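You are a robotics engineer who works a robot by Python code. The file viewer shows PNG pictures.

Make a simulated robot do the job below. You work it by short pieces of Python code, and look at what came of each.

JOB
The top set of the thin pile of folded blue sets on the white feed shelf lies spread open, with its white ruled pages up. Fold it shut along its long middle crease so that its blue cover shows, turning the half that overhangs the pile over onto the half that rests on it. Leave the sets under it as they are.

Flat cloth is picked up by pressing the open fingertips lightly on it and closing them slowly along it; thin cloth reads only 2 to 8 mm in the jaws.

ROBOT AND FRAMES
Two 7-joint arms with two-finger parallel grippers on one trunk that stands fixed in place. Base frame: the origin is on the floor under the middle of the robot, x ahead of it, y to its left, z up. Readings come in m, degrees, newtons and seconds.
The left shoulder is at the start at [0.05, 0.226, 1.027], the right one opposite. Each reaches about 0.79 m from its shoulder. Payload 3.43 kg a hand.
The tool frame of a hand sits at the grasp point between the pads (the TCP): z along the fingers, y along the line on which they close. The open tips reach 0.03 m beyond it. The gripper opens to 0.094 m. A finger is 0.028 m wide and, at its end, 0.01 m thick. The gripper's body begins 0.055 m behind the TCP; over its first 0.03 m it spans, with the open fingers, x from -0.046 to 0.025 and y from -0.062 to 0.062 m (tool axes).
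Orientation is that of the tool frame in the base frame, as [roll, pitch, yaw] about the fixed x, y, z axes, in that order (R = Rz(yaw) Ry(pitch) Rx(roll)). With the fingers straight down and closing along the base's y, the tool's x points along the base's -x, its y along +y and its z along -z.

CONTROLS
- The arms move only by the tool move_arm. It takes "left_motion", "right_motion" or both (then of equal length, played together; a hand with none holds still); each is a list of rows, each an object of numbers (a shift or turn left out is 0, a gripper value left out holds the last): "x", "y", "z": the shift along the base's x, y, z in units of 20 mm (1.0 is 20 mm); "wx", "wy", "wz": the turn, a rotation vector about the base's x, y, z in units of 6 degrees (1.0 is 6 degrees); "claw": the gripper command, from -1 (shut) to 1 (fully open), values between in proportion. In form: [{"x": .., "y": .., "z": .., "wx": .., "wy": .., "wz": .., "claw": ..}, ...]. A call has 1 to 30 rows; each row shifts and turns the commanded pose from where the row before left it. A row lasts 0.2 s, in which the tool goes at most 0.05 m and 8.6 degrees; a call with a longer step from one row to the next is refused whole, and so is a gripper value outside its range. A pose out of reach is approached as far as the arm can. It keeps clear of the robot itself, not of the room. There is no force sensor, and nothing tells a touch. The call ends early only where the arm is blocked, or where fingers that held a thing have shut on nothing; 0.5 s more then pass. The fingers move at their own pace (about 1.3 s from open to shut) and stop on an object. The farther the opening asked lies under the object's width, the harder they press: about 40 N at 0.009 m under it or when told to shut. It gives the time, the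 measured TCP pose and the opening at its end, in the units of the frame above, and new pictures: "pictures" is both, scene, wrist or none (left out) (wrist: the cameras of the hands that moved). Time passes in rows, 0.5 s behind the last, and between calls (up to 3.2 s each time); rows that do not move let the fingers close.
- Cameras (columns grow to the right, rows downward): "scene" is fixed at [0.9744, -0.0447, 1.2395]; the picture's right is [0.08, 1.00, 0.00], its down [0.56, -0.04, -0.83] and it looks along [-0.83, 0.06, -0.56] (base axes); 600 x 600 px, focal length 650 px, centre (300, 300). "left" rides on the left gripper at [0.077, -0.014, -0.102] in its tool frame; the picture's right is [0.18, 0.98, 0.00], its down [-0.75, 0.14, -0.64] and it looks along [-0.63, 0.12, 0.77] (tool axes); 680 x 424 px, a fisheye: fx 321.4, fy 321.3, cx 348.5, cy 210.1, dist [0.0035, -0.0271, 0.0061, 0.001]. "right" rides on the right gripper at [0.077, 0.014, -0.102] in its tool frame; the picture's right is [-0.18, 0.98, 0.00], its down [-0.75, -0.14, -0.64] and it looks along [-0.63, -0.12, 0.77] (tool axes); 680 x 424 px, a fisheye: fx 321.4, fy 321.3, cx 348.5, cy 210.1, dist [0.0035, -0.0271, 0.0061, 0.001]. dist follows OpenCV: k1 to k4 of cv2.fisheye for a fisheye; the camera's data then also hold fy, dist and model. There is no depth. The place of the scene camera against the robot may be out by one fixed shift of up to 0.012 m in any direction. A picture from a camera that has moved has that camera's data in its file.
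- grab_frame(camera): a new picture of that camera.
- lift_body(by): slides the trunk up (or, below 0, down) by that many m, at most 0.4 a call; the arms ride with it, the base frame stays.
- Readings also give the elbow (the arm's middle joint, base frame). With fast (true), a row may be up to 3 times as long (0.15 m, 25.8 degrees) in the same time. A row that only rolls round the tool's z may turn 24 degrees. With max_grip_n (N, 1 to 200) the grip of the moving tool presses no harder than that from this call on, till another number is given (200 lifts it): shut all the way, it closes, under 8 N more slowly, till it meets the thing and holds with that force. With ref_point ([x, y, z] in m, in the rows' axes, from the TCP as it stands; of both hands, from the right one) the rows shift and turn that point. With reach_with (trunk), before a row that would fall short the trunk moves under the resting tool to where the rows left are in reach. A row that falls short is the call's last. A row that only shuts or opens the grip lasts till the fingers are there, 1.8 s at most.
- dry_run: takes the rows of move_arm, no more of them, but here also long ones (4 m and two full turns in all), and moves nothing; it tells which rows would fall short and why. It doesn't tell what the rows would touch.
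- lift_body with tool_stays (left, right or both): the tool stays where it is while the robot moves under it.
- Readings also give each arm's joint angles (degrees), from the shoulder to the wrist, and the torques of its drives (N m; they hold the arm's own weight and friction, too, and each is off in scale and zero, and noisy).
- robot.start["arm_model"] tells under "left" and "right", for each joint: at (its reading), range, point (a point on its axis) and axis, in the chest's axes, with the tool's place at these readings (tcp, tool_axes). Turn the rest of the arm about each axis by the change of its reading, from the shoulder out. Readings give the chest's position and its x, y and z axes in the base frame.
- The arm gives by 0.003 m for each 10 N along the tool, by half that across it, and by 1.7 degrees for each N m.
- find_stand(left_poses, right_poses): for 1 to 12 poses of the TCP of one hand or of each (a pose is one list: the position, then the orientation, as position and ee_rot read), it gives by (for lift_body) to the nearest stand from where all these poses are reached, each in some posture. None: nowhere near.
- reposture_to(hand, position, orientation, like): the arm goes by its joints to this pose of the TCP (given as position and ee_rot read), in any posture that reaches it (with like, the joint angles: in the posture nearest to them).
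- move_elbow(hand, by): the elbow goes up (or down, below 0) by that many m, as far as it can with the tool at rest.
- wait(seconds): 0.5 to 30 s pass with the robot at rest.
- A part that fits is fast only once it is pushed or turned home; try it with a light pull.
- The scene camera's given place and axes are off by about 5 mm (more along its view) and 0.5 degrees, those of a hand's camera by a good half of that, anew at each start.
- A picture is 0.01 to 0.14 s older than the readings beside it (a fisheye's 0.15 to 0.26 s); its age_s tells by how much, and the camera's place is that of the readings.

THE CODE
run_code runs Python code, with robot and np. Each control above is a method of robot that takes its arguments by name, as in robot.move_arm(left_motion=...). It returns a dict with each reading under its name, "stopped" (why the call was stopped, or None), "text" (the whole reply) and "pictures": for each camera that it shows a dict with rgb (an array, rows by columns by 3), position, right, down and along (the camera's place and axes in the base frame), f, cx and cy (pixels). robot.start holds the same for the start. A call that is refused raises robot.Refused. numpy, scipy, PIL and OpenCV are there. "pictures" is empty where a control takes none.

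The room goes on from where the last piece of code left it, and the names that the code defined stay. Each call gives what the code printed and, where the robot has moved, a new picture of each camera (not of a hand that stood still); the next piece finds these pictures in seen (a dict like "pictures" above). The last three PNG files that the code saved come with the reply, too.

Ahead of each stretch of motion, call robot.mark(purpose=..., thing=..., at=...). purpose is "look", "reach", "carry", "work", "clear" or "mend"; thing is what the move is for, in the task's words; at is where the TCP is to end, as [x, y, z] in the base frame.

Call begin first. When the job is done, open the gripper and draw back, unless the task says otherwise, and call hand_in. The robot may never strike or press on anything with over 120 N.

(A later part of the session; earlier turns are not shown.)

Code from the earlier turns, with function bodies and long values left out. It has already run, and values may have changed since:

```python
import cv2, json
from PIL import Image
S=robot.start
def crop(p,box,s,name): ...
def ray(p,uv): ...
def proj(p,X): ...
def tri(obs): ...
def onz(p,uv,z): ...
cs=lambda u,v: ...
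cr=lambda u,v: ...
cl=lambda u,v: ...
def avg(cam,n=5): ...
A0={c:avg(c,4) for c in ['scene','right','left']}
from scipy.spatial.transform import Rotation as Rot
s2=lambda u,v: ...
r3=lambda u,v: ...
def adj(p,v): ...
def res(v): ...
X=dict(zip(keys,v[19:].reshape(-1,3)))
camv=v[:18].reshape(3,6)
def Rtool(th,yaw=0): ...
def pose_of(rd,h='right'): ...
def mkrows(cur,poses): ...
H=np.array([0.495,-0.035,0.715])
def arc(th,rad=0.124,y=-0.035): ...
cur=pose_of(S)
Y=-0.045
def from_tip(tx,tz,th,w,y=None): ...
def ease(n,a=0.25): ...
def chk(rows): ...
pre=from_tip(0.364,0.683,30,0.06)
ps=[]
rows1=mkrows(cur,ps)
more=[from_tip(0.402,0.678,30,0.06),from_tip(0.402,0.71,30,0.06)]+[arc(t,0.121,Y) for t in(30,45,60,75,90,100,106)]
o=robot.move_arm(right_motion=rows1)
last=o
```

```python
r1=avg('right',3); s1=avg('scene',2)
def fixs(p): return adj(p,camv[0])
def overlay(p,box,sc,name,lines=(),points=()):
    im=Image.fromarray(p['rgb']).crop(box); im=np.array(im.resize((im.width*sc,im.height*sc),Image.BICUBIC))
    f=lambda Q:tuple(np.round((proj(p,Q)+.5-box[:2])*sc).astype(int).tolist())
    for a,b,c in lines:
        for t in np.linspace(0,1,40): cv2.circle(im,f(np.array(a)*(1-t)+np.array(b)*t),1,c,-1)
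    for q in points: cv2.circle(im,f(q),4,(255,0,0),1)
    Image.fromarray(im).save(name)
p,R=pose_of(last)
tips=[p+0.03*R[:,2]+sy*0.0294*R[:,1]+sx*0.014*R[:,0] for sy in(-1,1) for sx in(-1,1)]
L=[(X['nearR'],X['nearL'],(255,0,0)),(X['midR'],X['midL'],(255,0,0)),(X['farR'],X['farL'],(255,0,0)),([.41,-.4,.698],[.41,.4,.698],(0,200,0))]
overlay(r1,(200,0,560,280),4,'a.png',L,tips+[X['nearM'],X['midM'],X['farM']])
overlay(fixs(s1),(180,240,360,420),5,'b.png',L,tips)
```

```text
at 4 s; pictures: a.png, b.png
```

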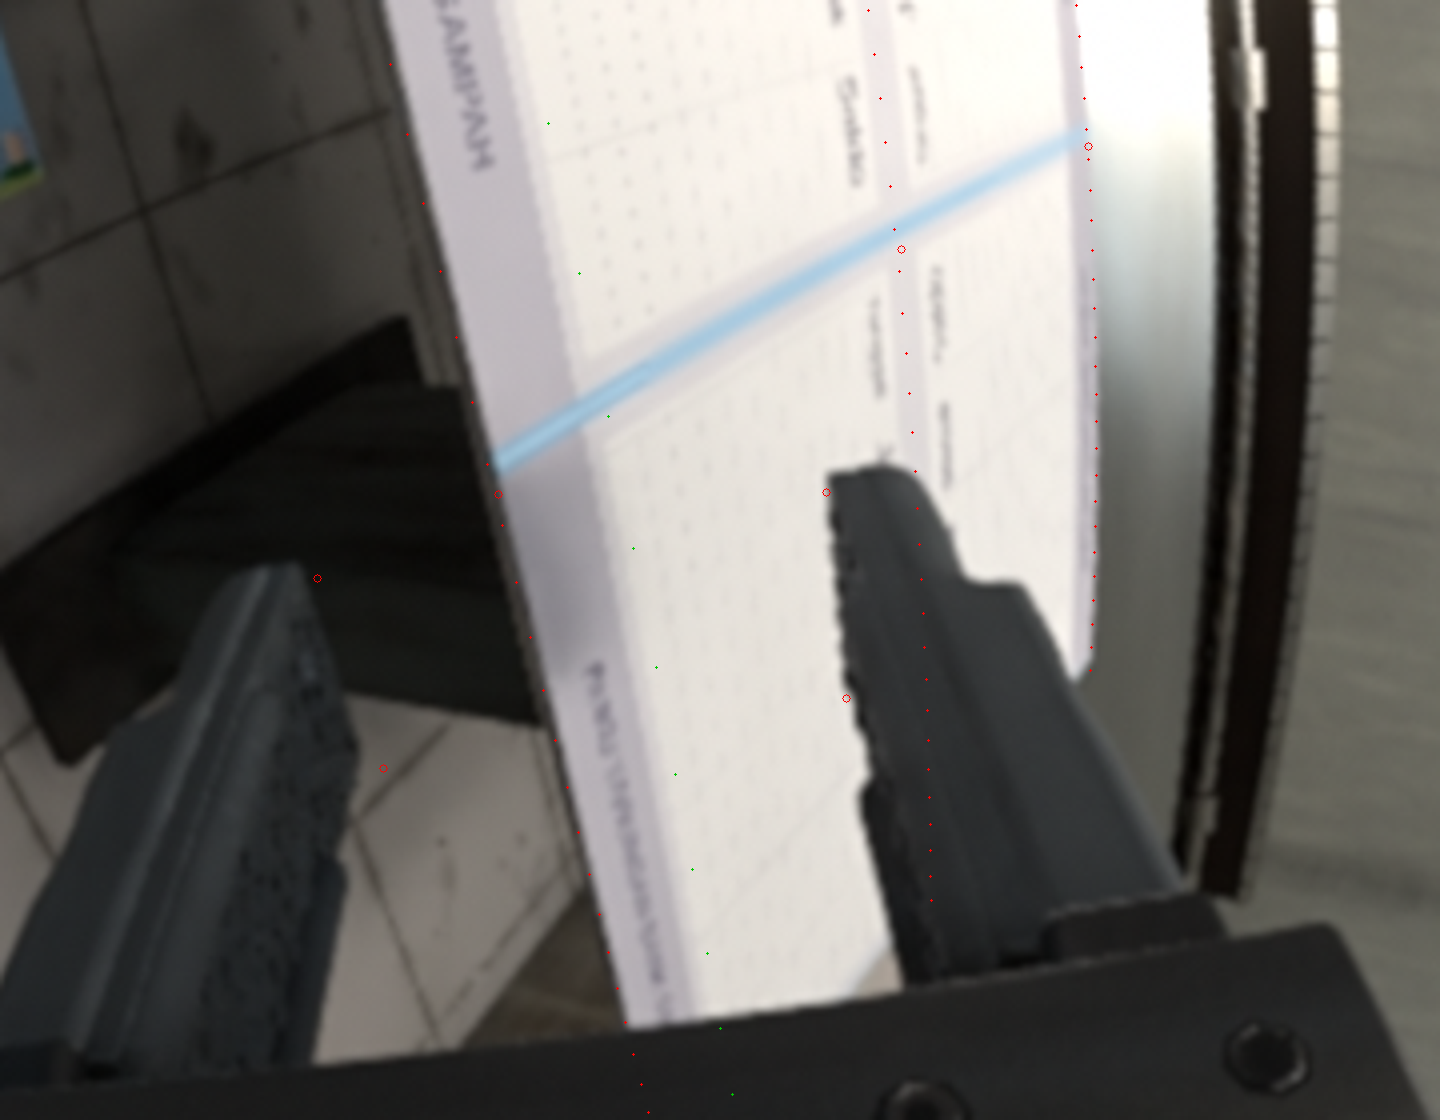

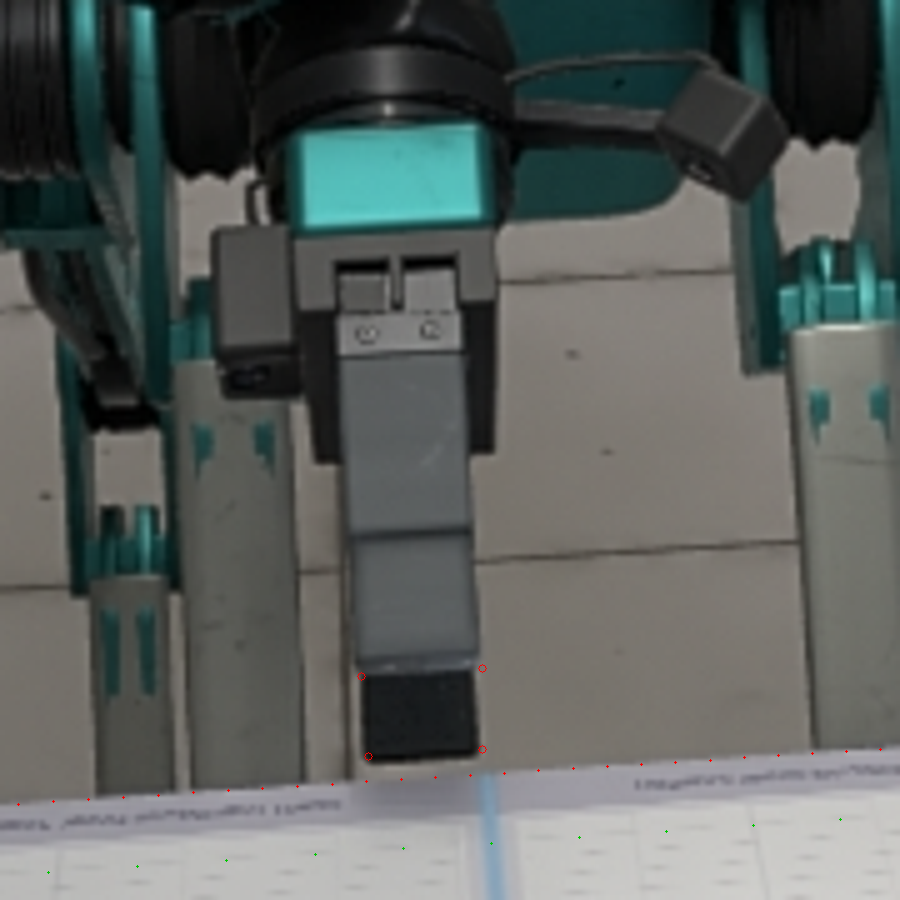

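```python
cur=pose_of(last)
zt=Rtool(30)[:,2]
def edge_pose(phi,w,th=30,d=0.021):
    e=np.array([H[0]-0.112*np.cos(np.radians(phi)),H[2]-0.001+0.112*np.sin(np.radians(phi))])
    return from_tip(e[0]+d*np.cos(np.radians(th)),e[1]-d*np.sin(np.radians(th)),th,w)
ps=[from_tip(0.371,0.681,30,0.06),from_tip(0.384,0.678,30,0.06),from_tip(0.396,0.678,30,0.06),from_tip(0.401,0.681,30,0.06),from_tip(0.402,0.687,30,0.06),
    edge_pose(-4,0.056),edge_pose(3,0.046),edge_pose(10,0.036),edge_pose(17,0.026),edge_pose(23,0.018)]
g=arc(30,0.121,Y); ps.append((g[0],g[1],0.016))
for q in ps: print(q[0],q[2])
rows=mkrows(cur,ps); chk(rows)
t=robot.dry_run(right_motion=mkrows(cur,ps+[arc(a,0.121,Y) for a in(45,60,75,90,100,106)]))['text']; print(t)
if t.startswith('every row'):
    robot.mark(purpose="reach",thing="free edge of the overhanging half of the top set",at=[float(a) for a in g[0]])
    last=robot.move_arm(right_motion=rows); print(last['text'])
```

```text
[ 0.36  -0.045  0.722] 0.06
[ 0.373 -0.045  0.719] 0.06
[ 0.385 -0.045  0.719] 0.06
[ 0.39  -0.045  0.722] 0.06
[ 0.391 -0.045  0.728] 0.06
[ 0.3895 -0.045   0.7349] 0.056
[ 0.3869 -0.045   0.7443] 0.046
[ 0.3859 -0.045   0.7535] 0.036
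[ 0.3866 -0.045   0.7625] 0.026
[ 0.3886 -0.045   0.7701] 0.018
[ 0.3902 -0.045   0.7755] 0.016
11 max step 13.341664064126347 max turn 0.24502017006510704
every row is in reach
time: 7.3
left_position: [0.5131, 0.2009, 0.9609]
left_ee_rot: [-179.9, 0.0, 180.0]
left_gripper_width: 0.094
left_joint angles: [92.4, 35.0, -69.9, 81.2, -91.4, 111.5, -133.7]
left_joint torques: [12.37, 0.1, 3.73, 0.01, -0.06, 0.08, 0.1]
left_elbow: [0.3082, 0.3854, 1.0424]
right_position: [0.3919, -0.0448, 0.7742]
right_ee_rot: [120.1, 0.1, 89.8]
right_gripper_width: 0.0152
right_joint angles: [95.5, 7.1, -130.9, 128.2, -157.5, 98.3, 47.8]
right_joint torques: [11.18, -0.78, 2.92, -0.63, -0.53, 0.68, -0.03]
right_elbow: [0.3513, -0.2478, 1.0438]
right joints allow a turn about the tool's z of: [130.0, -250.0]
trunk travel left (down, up): [-0.055, 0.212]
chest position: [-0.0002, -0.0004, 1.026]
chest axes: [[1.0, 0.0, 0.0], [0.0, 1.0, 0.0], [0.0, 0.0, 1.0]]
at 7 s; pictures: scene, right
```

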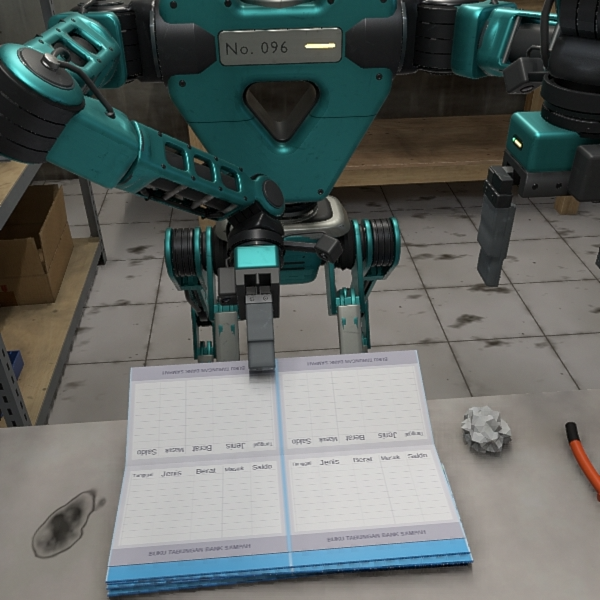

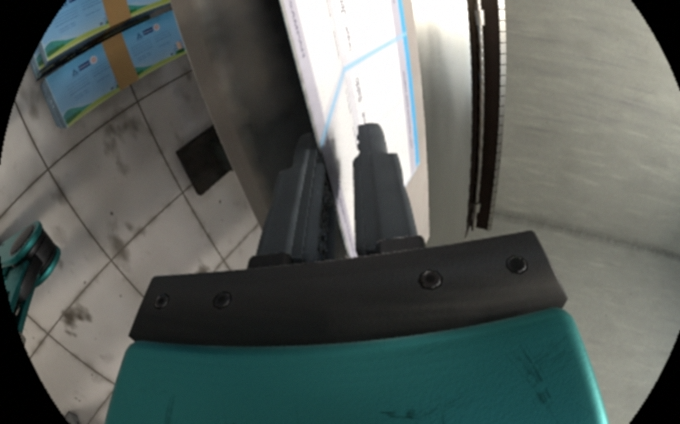

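```python
r2=avg('right',3); sc2=fixs(avg('scene',3))
crop(sc2,(90,320,490,600),3,'a.png')
crop(r2,(240,0,460,270),4,'b.png')
```

```text
at 7 s; pictures: a.png, b.png
```

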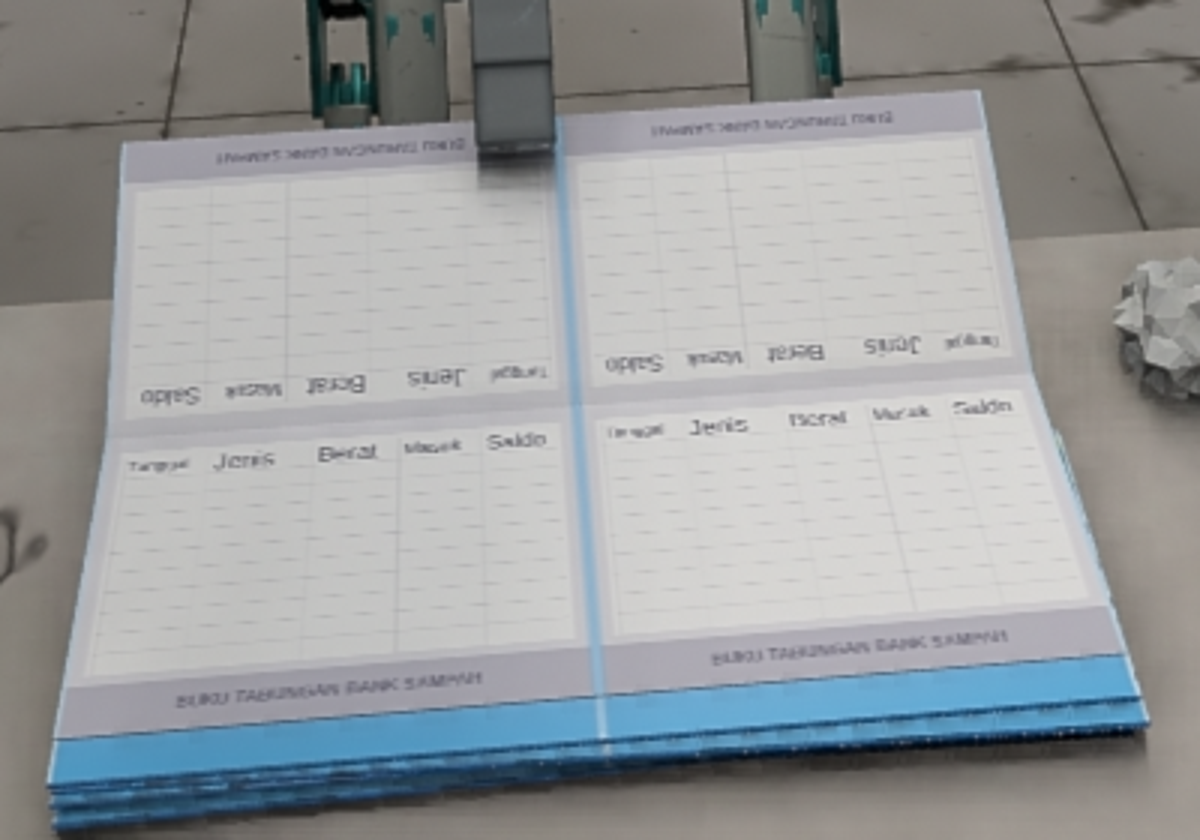

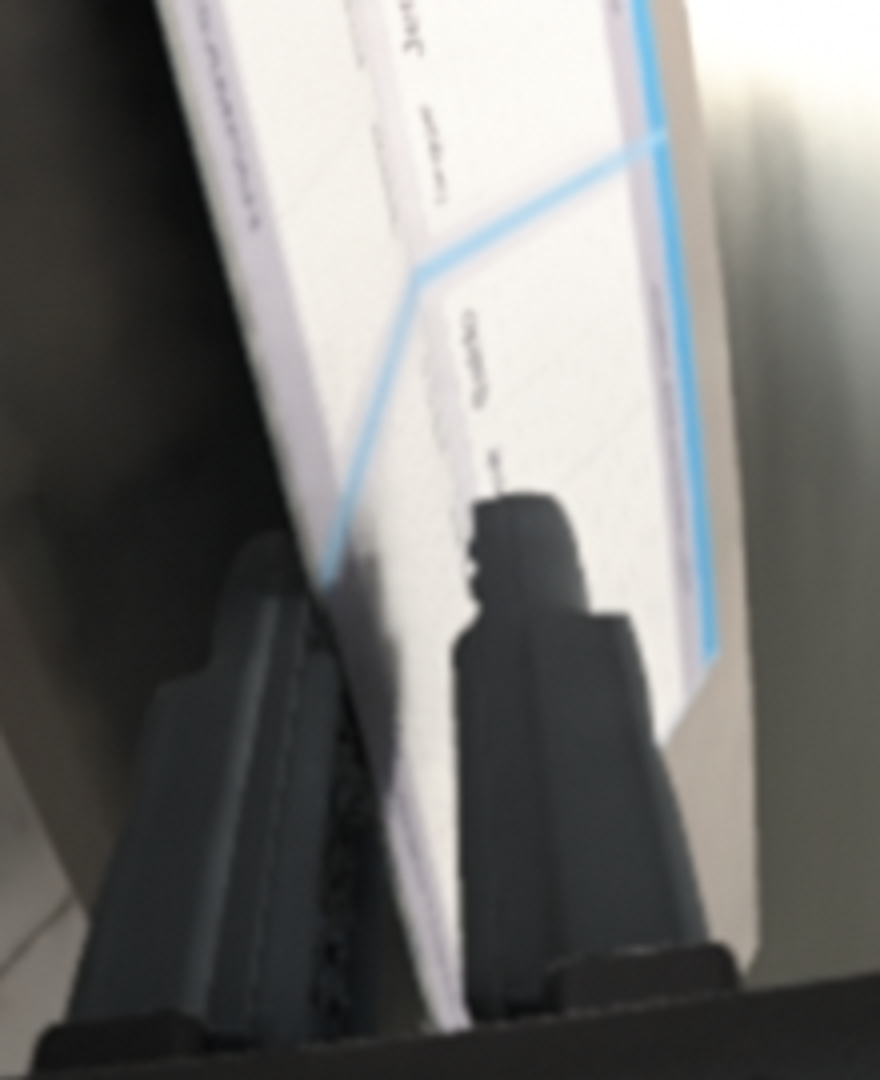

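```python
a=lambda u,v:(90+u/3-.5,320+v/3-.5); b=lambda u,v:(240+u/4-.5,v/4-.5)
for k,u1,u2 in(('edge',(558,117),(326,588)),('crease',(575,405),(419,277)),('far',(601,695),(650,141))):
    print(k,*tri([(sc2,a(*u1)),(r2,b(*u2))]))
for uv in[(105,438),(1031,374),(53,740),(1125,654),(49,783),(1141,695)]: print(onz(sc2,a(*uv),0.7145))
def ony(p,uv,y):
    o,d=ray(p,uv);return o+d*(y-o[1])/d[1]
print(ony(sc2,a(121,143),-0.1915),ony(sc2,a(979,90),0.1306))
```

```text
edge [ 0.398  -0.0294  0.7617] [array([1.1, 0.5]), array([1. , 3.1])]
crease [ 0.497  -0.0293  0.7139] [array([2. , 0.4]), array([0.7, 2.9])]
far [ 0.6105 -0.0286  0.7126] [array([2. , 0.2]), array([0.3, 1.7])]
[ 0.4967 -0.1923  0.7145]
[0.4975 0.1292 0.7145]
[ 0.6118 -0.1914  0.7145]
[0.6118 0.1289 0.7145]
[ 0.6257 -0.1903  0.7145]
[0.626  0.1295 0.7145]
[ 0.401  -0.1915  0.7653] [0.3944 0.1306 0.76  ]
at 7 s; pictures: none, as the robot has not moved
```

```python
H=np.array([0.497,Y,0.7145]); cur=pose_of(last)
ps=[(cur[0],cur[1],0.0)]
for u in ease(14,0.25):
    q=arc(30+76*u,0.1210,Y); ps.append((q[0]+np.array([0.001,0,0.001])*u,q[1],0.0))
rows=mkrows(cur,ps); chk(rows)
t=robot.dry_run(right_motion=rows)['text']; print(t)
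if t.startswith('every row'):
    robot.mark(purpose="work",thing="fold the overhanging half of the top set over its crease",at=[float(a) for a in ps[-1][0]])
    last=robot.move_arm(right_motion=rows,max_grip_n=15); print(last['text'])
```

```text
15 max step 15.306202464577147 max turn 7.189189189189198
every row is in reach
time: 11.6
left_position: [0.5131, 0.2009, 0.961]
left_ee_rot: [-179.9, 0.0, 180.0]
left_gripper_width: 0.094
left_joint angles: [92.3, 35.0, -69.9, 81.3, -91.4, 111.4, -133.7]
left_joint torques: [12.03, -0.08, 3.5, -0.11, 0.0, 0.03, 0.08]
left_elbow: [0.3099, 0.3851, 1.0435]
right_position: [0.5306, -0.0456, 0.832]
right_ee_rot: [-164.0, -0.2, 89.8]
right_gripper_width: 0.0001
right_joint angles: [94.7, 4.3, -104.5, 48.2, -66.1, 94.4, -47.6]
right_joint torques: [18.2, -0.33, 3.45, -2.51, 0.18, 0.08, -0.09]
right_elbow: [0.353, -0.2303, 1.0477]
right joints allow a turn about the tool's z of: [230.0, -120.0]
trunk travel left (down, up): [-0.055, 0.212]
chest position: [0.0007, -0.0002, 1.0276]
chest axes: [[1.0, 0.0, 0.0], [0.0, 1.0, 0.0], [0.0, 0.0, 1.0]]
at 12 s; pictures: scene, right
```

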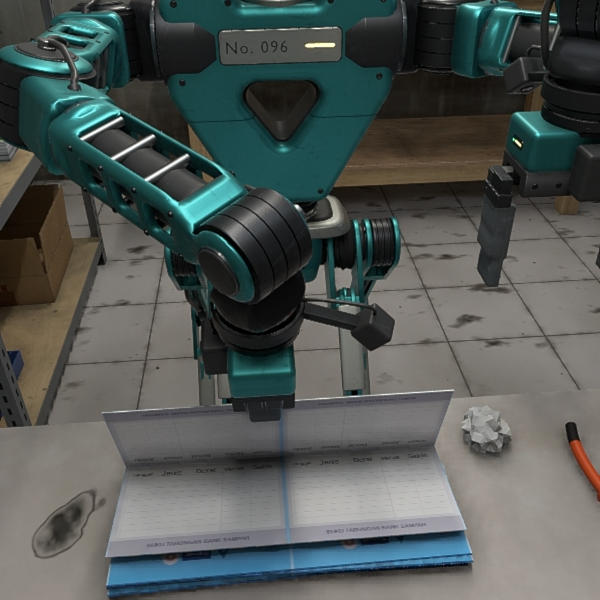

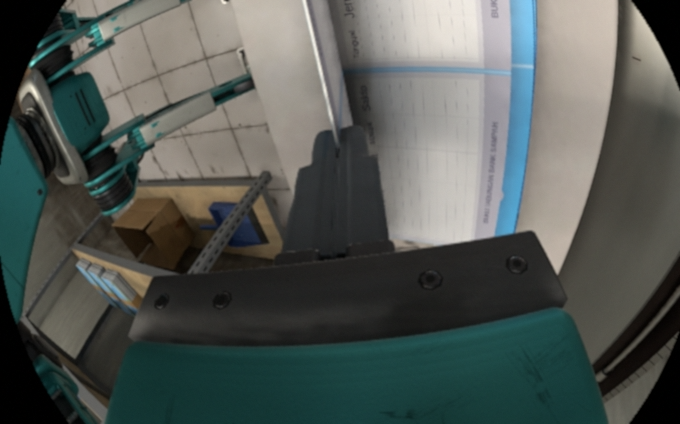

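```python
r3_=avg('right',3); sc3=fixs(avg('scene',3))
crop(sc3,(90,320,490,600),3,'a.png')
crop(r3_,(260,0,560,270),4,'b.png')
```

```text
at 12 s; pictures: a.png, b.png
```

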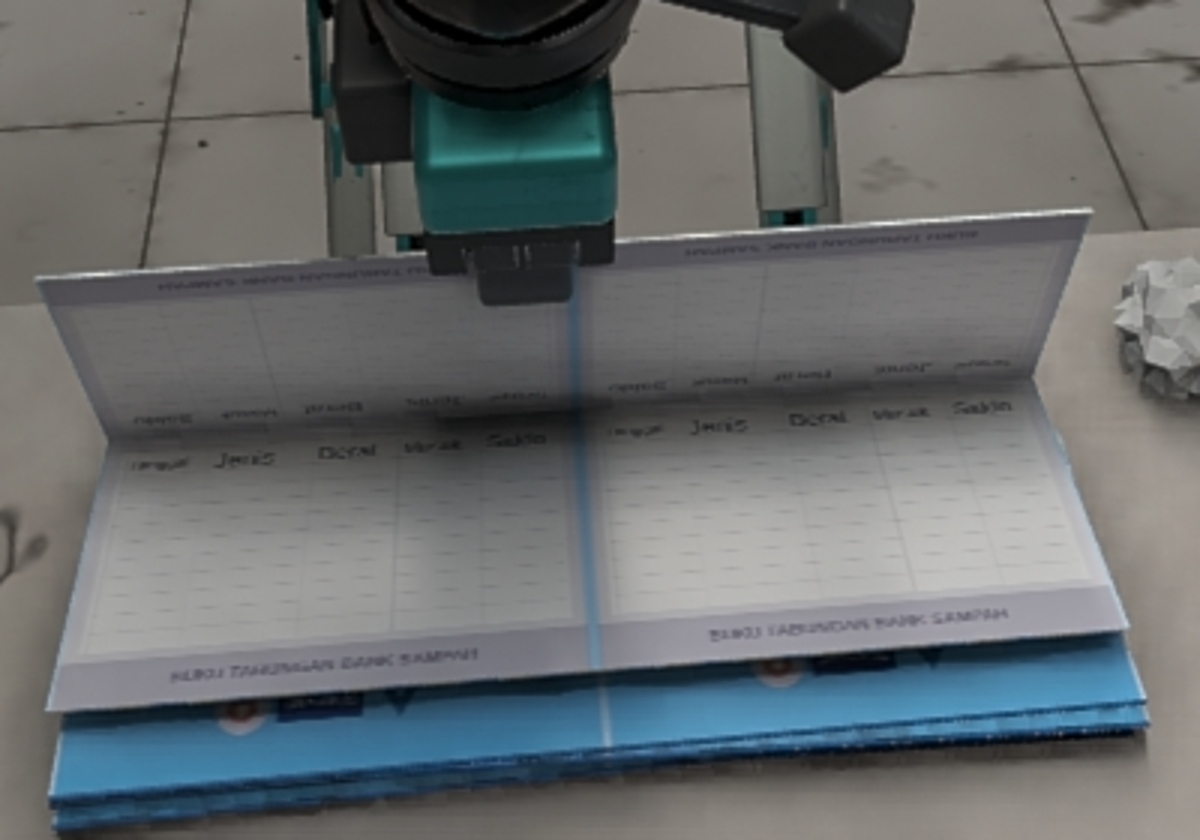

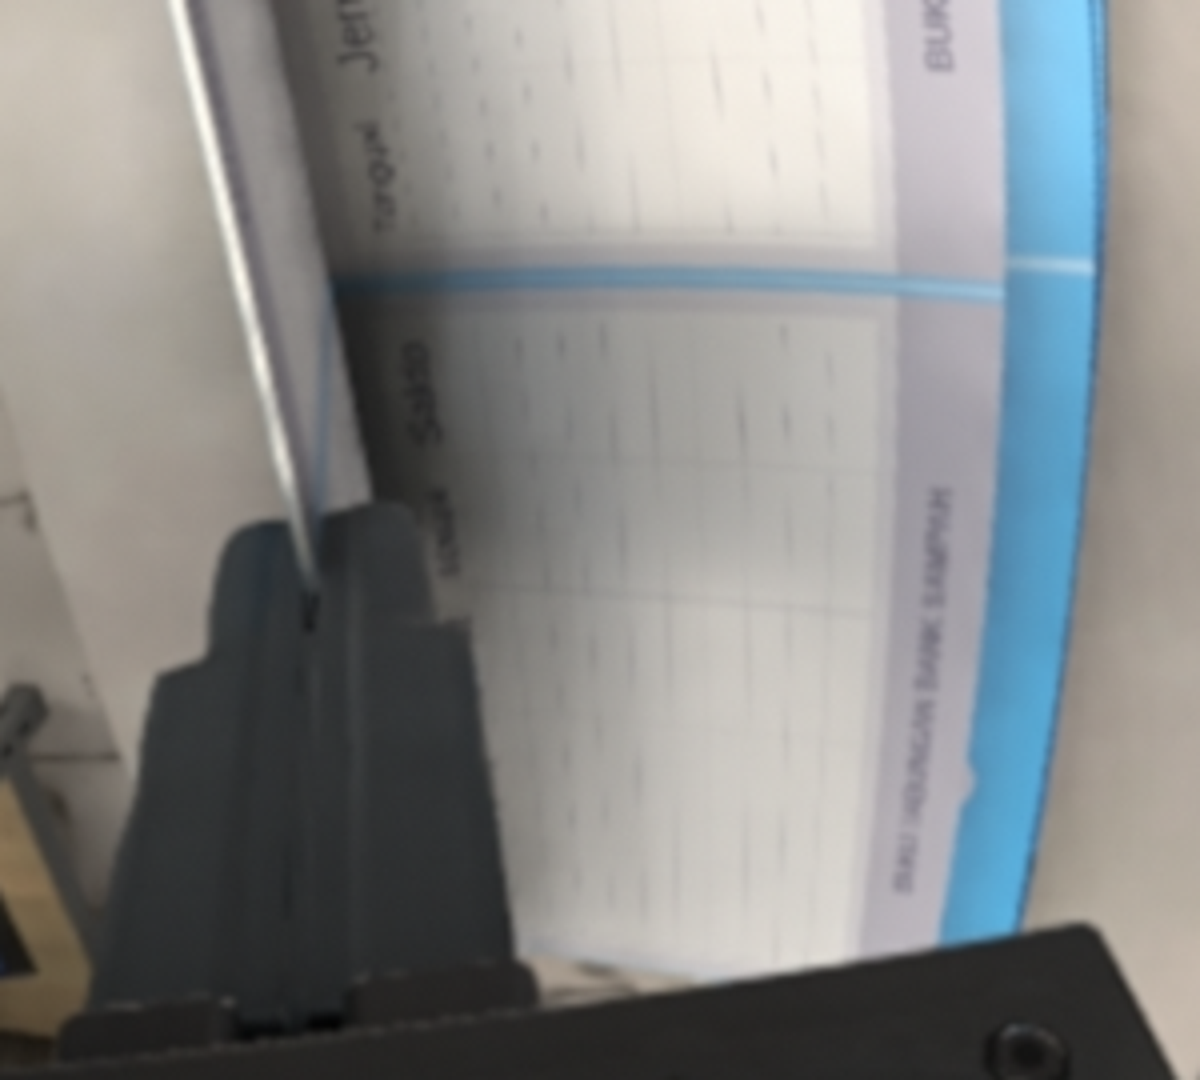

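```python
b3=lambda u,v:(260+u/4-.5,v/4-.5)
for k,u1,u2 in(('crease',(576,409),(333,285)),('far',(595,668),(1003,292)),('pile',(607,748),(1092,266))):
    print(k,*tri([(sc3,a(*u1)),(r3_,b3(*u2))]))
def cmp(ims,name):
    rows=[]
    for p in ims:
        im=Image.fromarray(p['rgb'])
        rows.append(np.hstack([np.array(im.crop(bx).resize((480,400),Image.BICUBIC)) for bx in((95,550,155,600),(260,540,320,590),(425,525,485,575))]))
    Image.fromarray(np.vstack(rows)).save(name)
cmp([A0['scene'],sc2,sc3],'a.png')
```

```text
crease [ 0.4942 -0.0297  0.7083] [array([1.3, 0.8]), array([-0.8,  2. ])]
far [ 0.6092 -0.0305  0.7237] [array([1.5, 0.6]), array([-0.6,  2. ])]
pile [ 0.6273 -0.0286  0.711 ] [array([1.3, 0.4]), array([-0.5,  1.7])]
at 12 s; pictures: a.png
```

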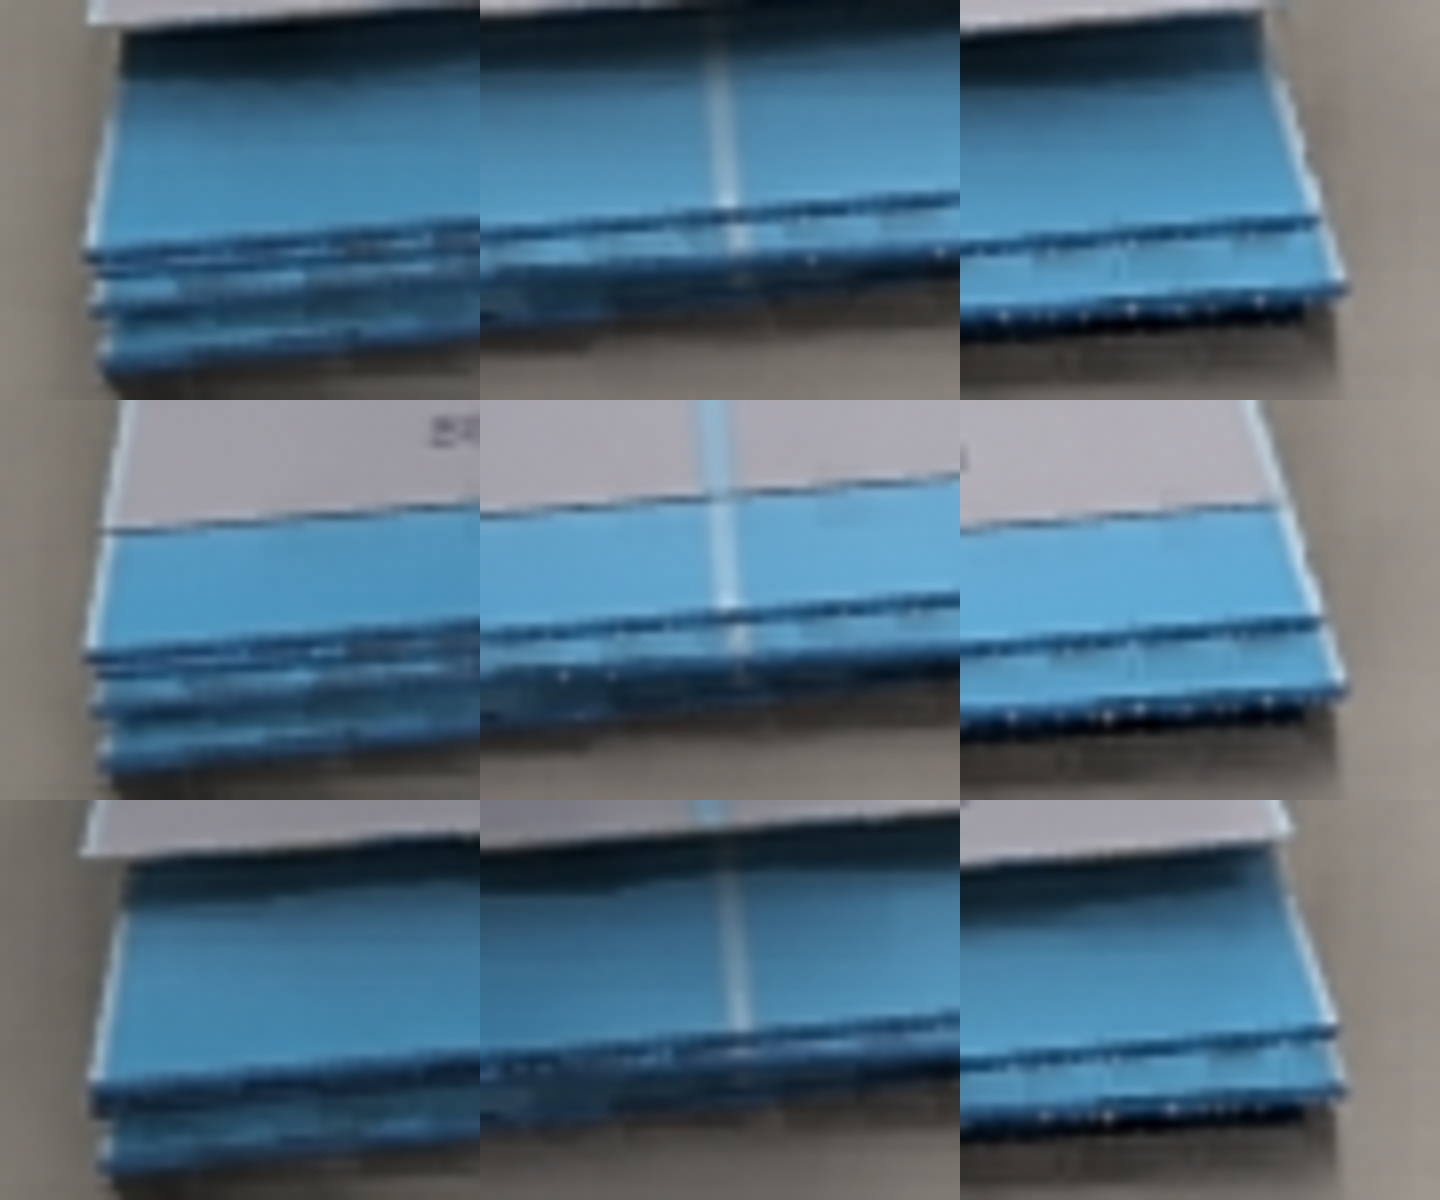

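```python
cur=pose_of(last)
Hc=cur[0]+0.121*cur[1][:,2]+np.array([0,0,0.003]); print(Hc)
R108=Rtool(108); p108=Hc-0.121*R108[:,2]
def cage(phi,th,w,d,rad=0.114):
    R=Rtool(th); E=Hc-rad*Rtool(phi)[:,2]
    return E-(0.03-d)*R[:,2]-(w/2-0.001)*R[:,1],R,w
ps=[(cur[0]+[0.0005,0,0.003],Rtool(106.3),0.0),(p108,R108,0.0),(p108,R108,0.014)]
for u in ease(9,0.25):
    ps.append(cage(111+41*u,108-14*u,0.014+0.020*min(1,u*1.3),0.023-0.011*u,0.114+0.002*u))
for q in ps: print(q[0],q[2])
rows=mkrows(cur,ps); chk(rows)
t=robot.dry_run(right_motion=rows)['text']; print(t)
if t.startswith('every row'):
    robot.mark(purpose="work",thing="lay the turned half of the top set down onto its other half",at=[float(a) for a in ps[-1][0]])
    last=robot.move_arm(right_motion=rows); print(last['text'])
```

```text
[ 0.4972 -0.0451  0.7187]
[ 0.5311 -0.0456  0.835 ] 0.0
[ 0.5346 -0.0451  0.8338] 0.0
[ 0.5346 -0.0451  0.8338] 0.014
[ 0.5367 -0.0451  0.8331] 0.014852459016393442
[ 0.543  -0.0451  0.8313] 0.01740983606557377
[ 0.5518 -0.0451  0.8275] 0.021245901639344263
[ 0.5599 -0.0451  0.8224] 0.025081967213114755
[ 0.567  -0.0451  0.8162] 0.028918032786885248
[ 0.5732 -0.0451  0.8089] 0.032754098360655744
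[ 0.5797 -0.0451  0.8005] 0.034
[ 0.5837 -0.0451  0.7943] 0.034
[ 0.585  -0.0451  0.7922] 0.034
12 max step 10.613492198868329 max turn 2.0655737704918153
every row is in reach
time: 14.5
left_position: [0.5131, 0.201, 0.961]
left_ee_rot: [-179.9, 0.0, 180.0]
left_gripper_width: 0.094
left_joint angles: [92.3, 35.1, -69.9, 81.3, -91.4, 111.4, -133.7]
left_joint torques: [12.16, -0.05, 3.69, 0.2, -0.09, 0.12, 0.14]
left_elbow: [0.3099, 0.3851, 1.0435]
right_position: [0.5859, -0.0445, 0.7921]
right_ee_rot: [-176.3, 0.4, 90.1]
right_gripper_width: 0.0328
right_joint angles: [90.9, -0.9, -107.3, 37.1, -73.4, 83.6, -53.6]
right_joint torques: [18.22, -0.1, 2.65, -2.54, 0.06, 0.0, -0.03]
right_elbow: [0.3558, -0.2042, 1.0256]
right joints allow a turn about the tool's z of: [230.0, -120.0]
trunk travel left (down, up): [-0.055, 0.212]
chest position: [0.0007, -0.0001, 1.0276]
chest axes: [[1.0, 0.0, 0.0], [0.0, 1.0, -0.0001], [0.0, 0.0001, 1.0]]
at 15 s; pictures: scene, right
```

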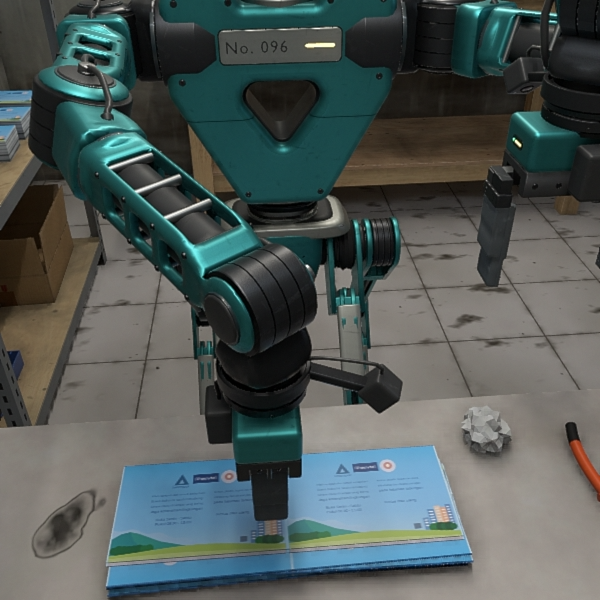

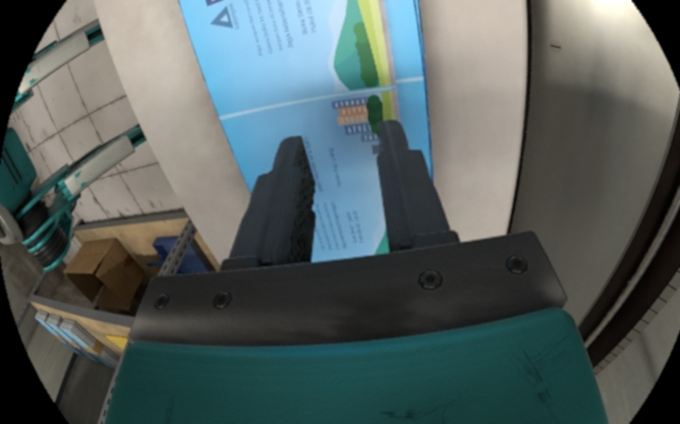

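```python
r4=avg('right',3); sc4=fixs(avg('scene',3)); l4=avg('left',3)
crop(sc4,(90,420,490,600),3,'a.png')
crop(r4,(170,0,470,270),4,'b.png')
crop(l4,(50,0,330,170),4,'c.png')
```

```text
at 15 s; pictures: a.png, b.png, c.png
```

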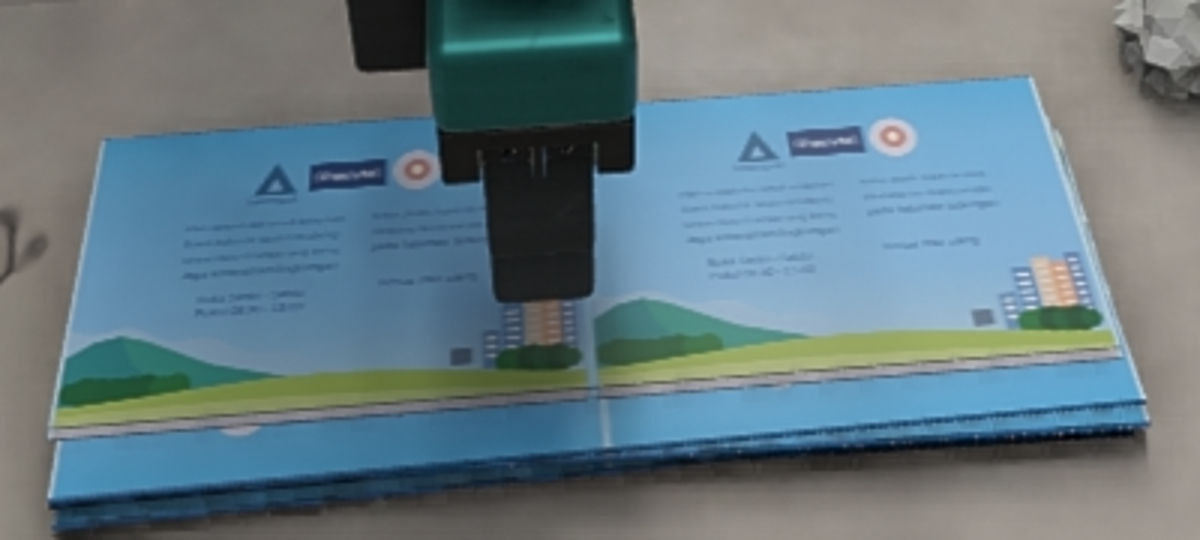

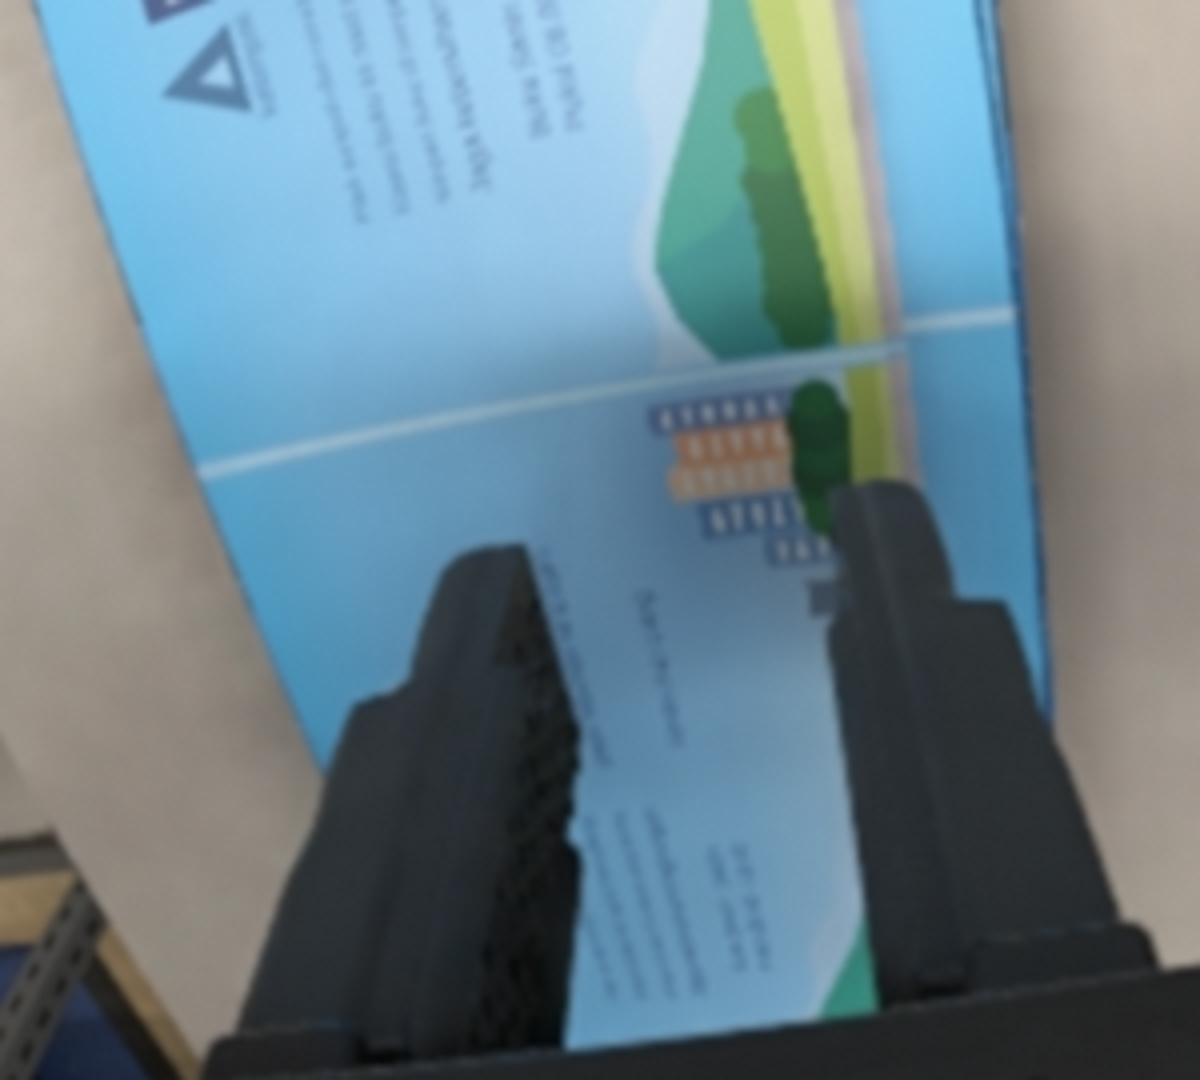

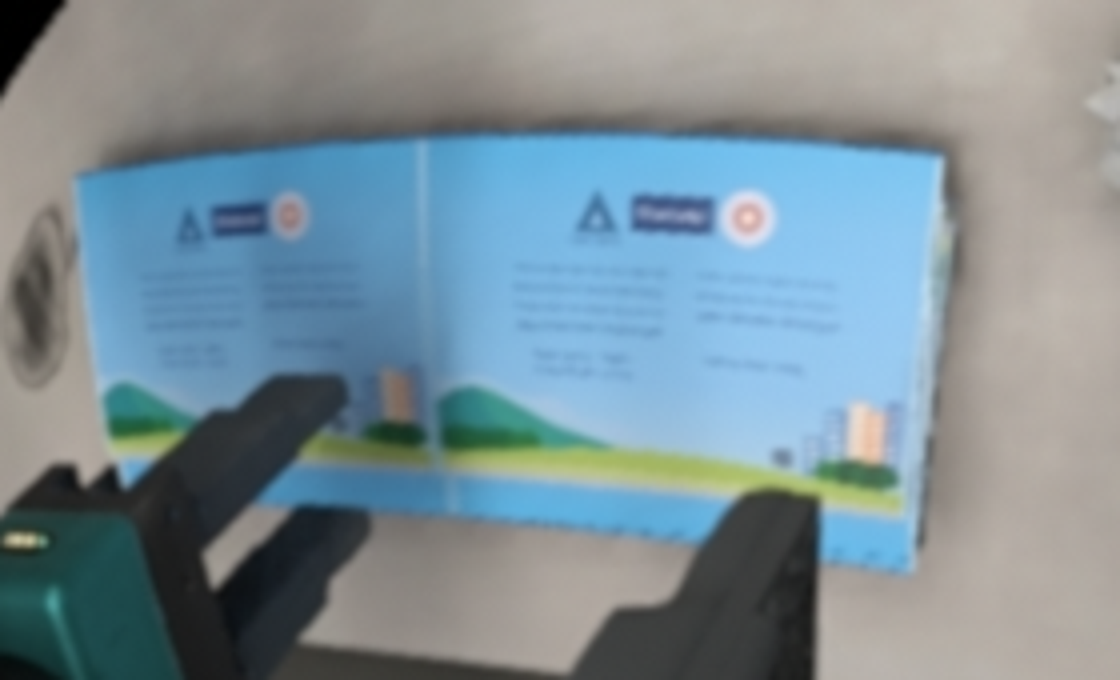

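```python
a4=lambda u,v:(90+u/3-.5,420+v/3-.5); b4=lambda u,v:(170+u/4-.5,v/4-.5)
for k,u1,u2 in(('upper edge',(593,388),(881,351)),('lower edge',(594,396),(906,348)),('pile',(607,447),(1014,315)),('hill',(645,297),(657,258)),('qr',(460,356),(826,598))):
    print(k,*tri([(sc4,a4(*u1)),(r4,b4(*u2))]))
l4a=adj(l4,camv[2])
for k,u1,u2 in(('spineR',(104,140),(77,178)),('spineL',(1032,76),(944,156)),('edgeL',(1119,346),(911,515))):
    print(k,*tri([(sc4,a4(*u1)),(l4a,cl(*u2))]))
cmp([A0['scene'],sc3,sc4],'a.png')
```

```text
upper edge [ 0.6075 -0.0314  0.7113] [array([1.3, 0.8]), array([-0.8,  2.2])]
lower edge [ 0.6111 -0.0311  0.7124] [array([1.5, 0.9]), array([-0.8,  2.4])]
pile [ 0.6274 -0.0283  0.7111] [array([1.7, 0.8]), array([-0.8,  2.6])]
hill [ 0.5782 -0.0124  0.7131] [array([1.9, 1. ]), array([-1. ,  3.4])]
qr [ 0.5935 -0.0714  0.7121] [array([1., 1.]), array([-0.9,  1.8])]
spineR [ 0.4991 -0.1917  0.7157] [array([0.4, 0.4]), array([-0.3, -0.1])]
spineL [0.4992 0.1288 0.7155] [array([-0.2, -0. ]), array([0.2, 0.1])]
edgeL [0.6094 0.1287 0.7148] [array([1. , 0.3]), array([-0.7, -0.4])]
at 15 s; pictures: a.png
```

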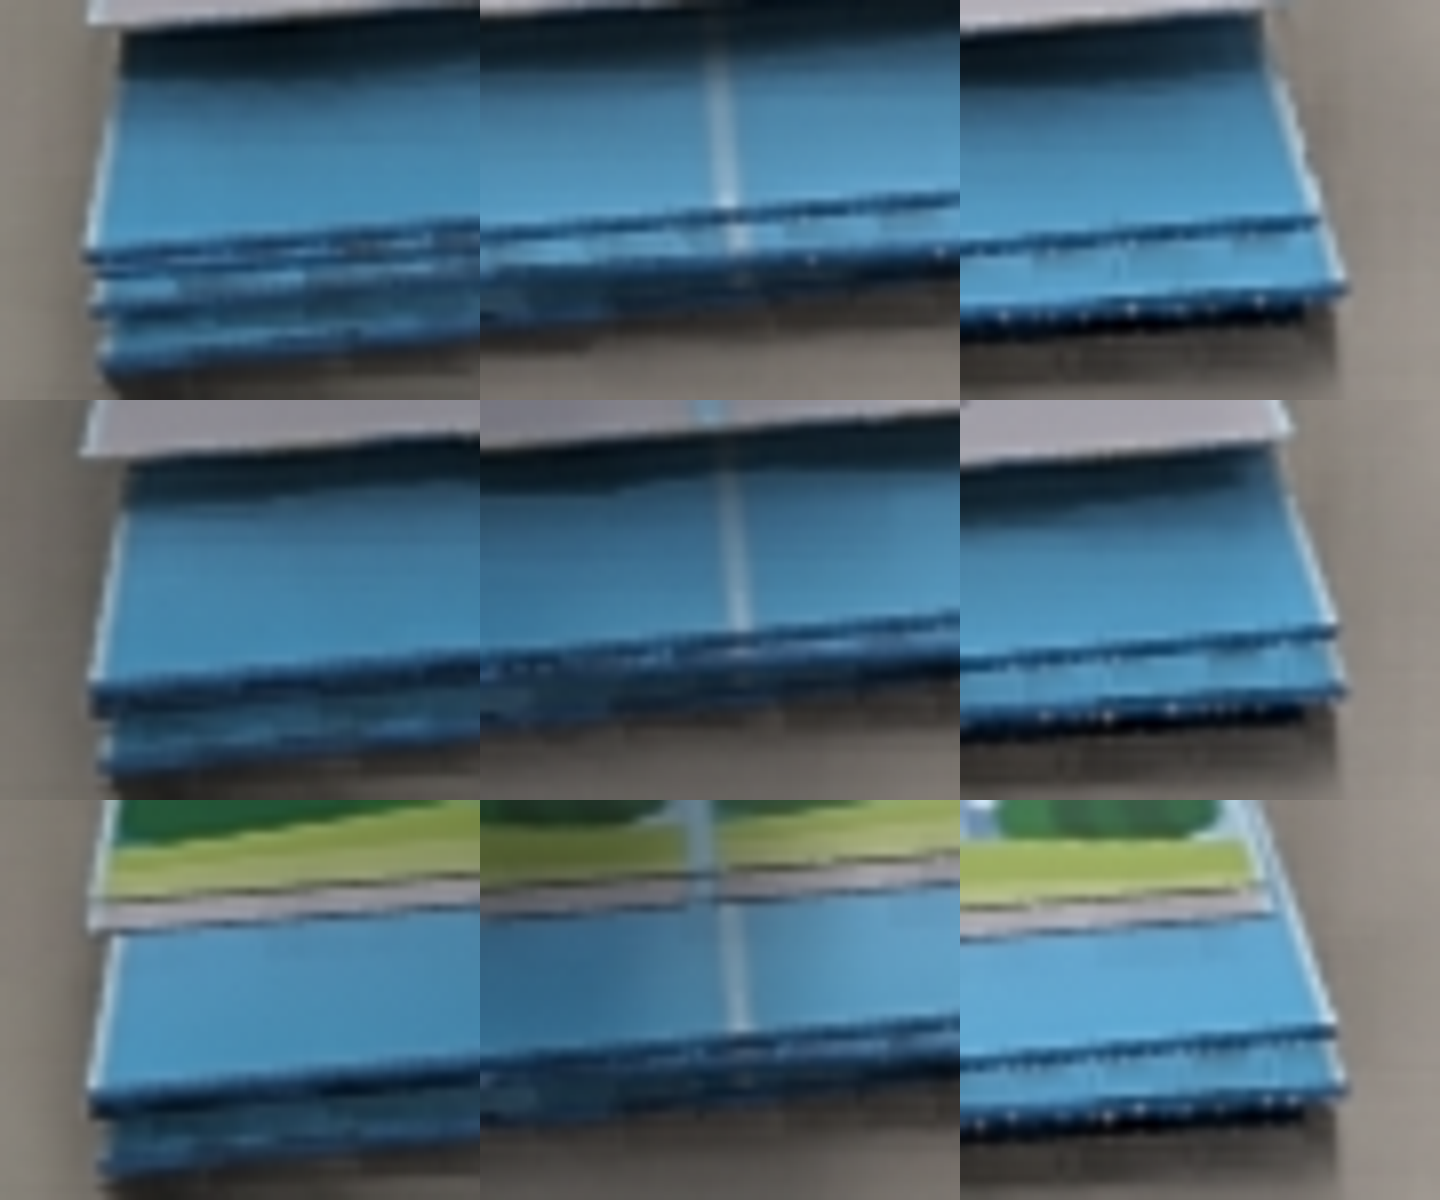

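```python
cur=pose_of(last); goal=np.array([0.48,-0.15,0.93])
ps=[(cur[0]+(goal-cur[0])*u,Rtool(94-4*u),0.034+0.06*min(1,u*1.3)) for u in ease(8)]
rows=mkrows(cur,ps); chk(rows)
t=robot.dry_run(right_motion=rows)['text']; print(t)
if t.startswith('every row'):
    robot.mark(purpose="clear",thing="folded top set",at=[float(a) for a in goal])
    last=robot.move_arm(right_motion=rows); print(last['text'])
```

```text
8 max step 33.89586585739069 max turn 0.6666666666666718
every row is in reach
time: 16.5
left_position: [0.5131, 0.2009, 0.9609]
left_ee_rot: [-179.9, 0.0, 180.0]
left_gripper_width: 0.094
left_joint angles: [92.3, 35.0, -69.9, 81.2, -91.4, 111.5, -133.7]
left_joint torques: [12.49, -0.17, 3.78, 0.41, -0.09, 0.02, 0.12]
left_elbow: [0.3117, 0.386, 1.0445]
right_position: [0.4798, -0.1514, 0.9305]
right_ee_rot: [-179.8, -0.3, 90.0]
right_gripper_width: 0.0935
right_joint angles: [113.2, 34.1, -105.4, 91.3, -70.6, 87.6, -35.9]
right_joint torques: [14.37, -1.75, 4.91, -3.41, 0.14, 0.08, -0.14]
right_elbow: [0.2925, -0.3803, 1.1255]
right joints allow a turn about the tool's z of: [220.0, -140.0]
trunk travel left (down, up): [-0.055, 0.212]
chest position: [0.0007, -0.0002, 1.0272]
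chest axes: [[1.0, 0.0, 0.0], [0.0, 1.0, 0.0], [0.0, 0.0, 1.0]]
at 16 s; pictures: scene, right
```

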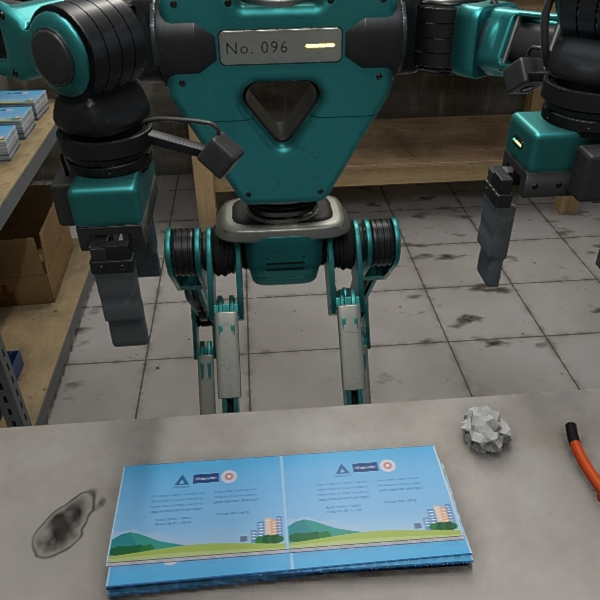

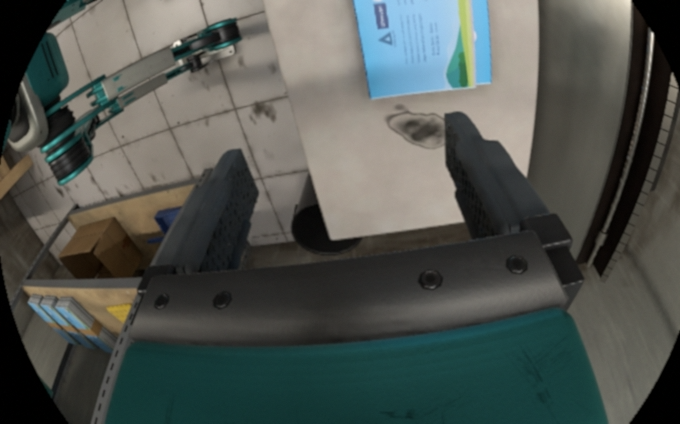

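Request:
hand_in()

```text
Handed in.
```

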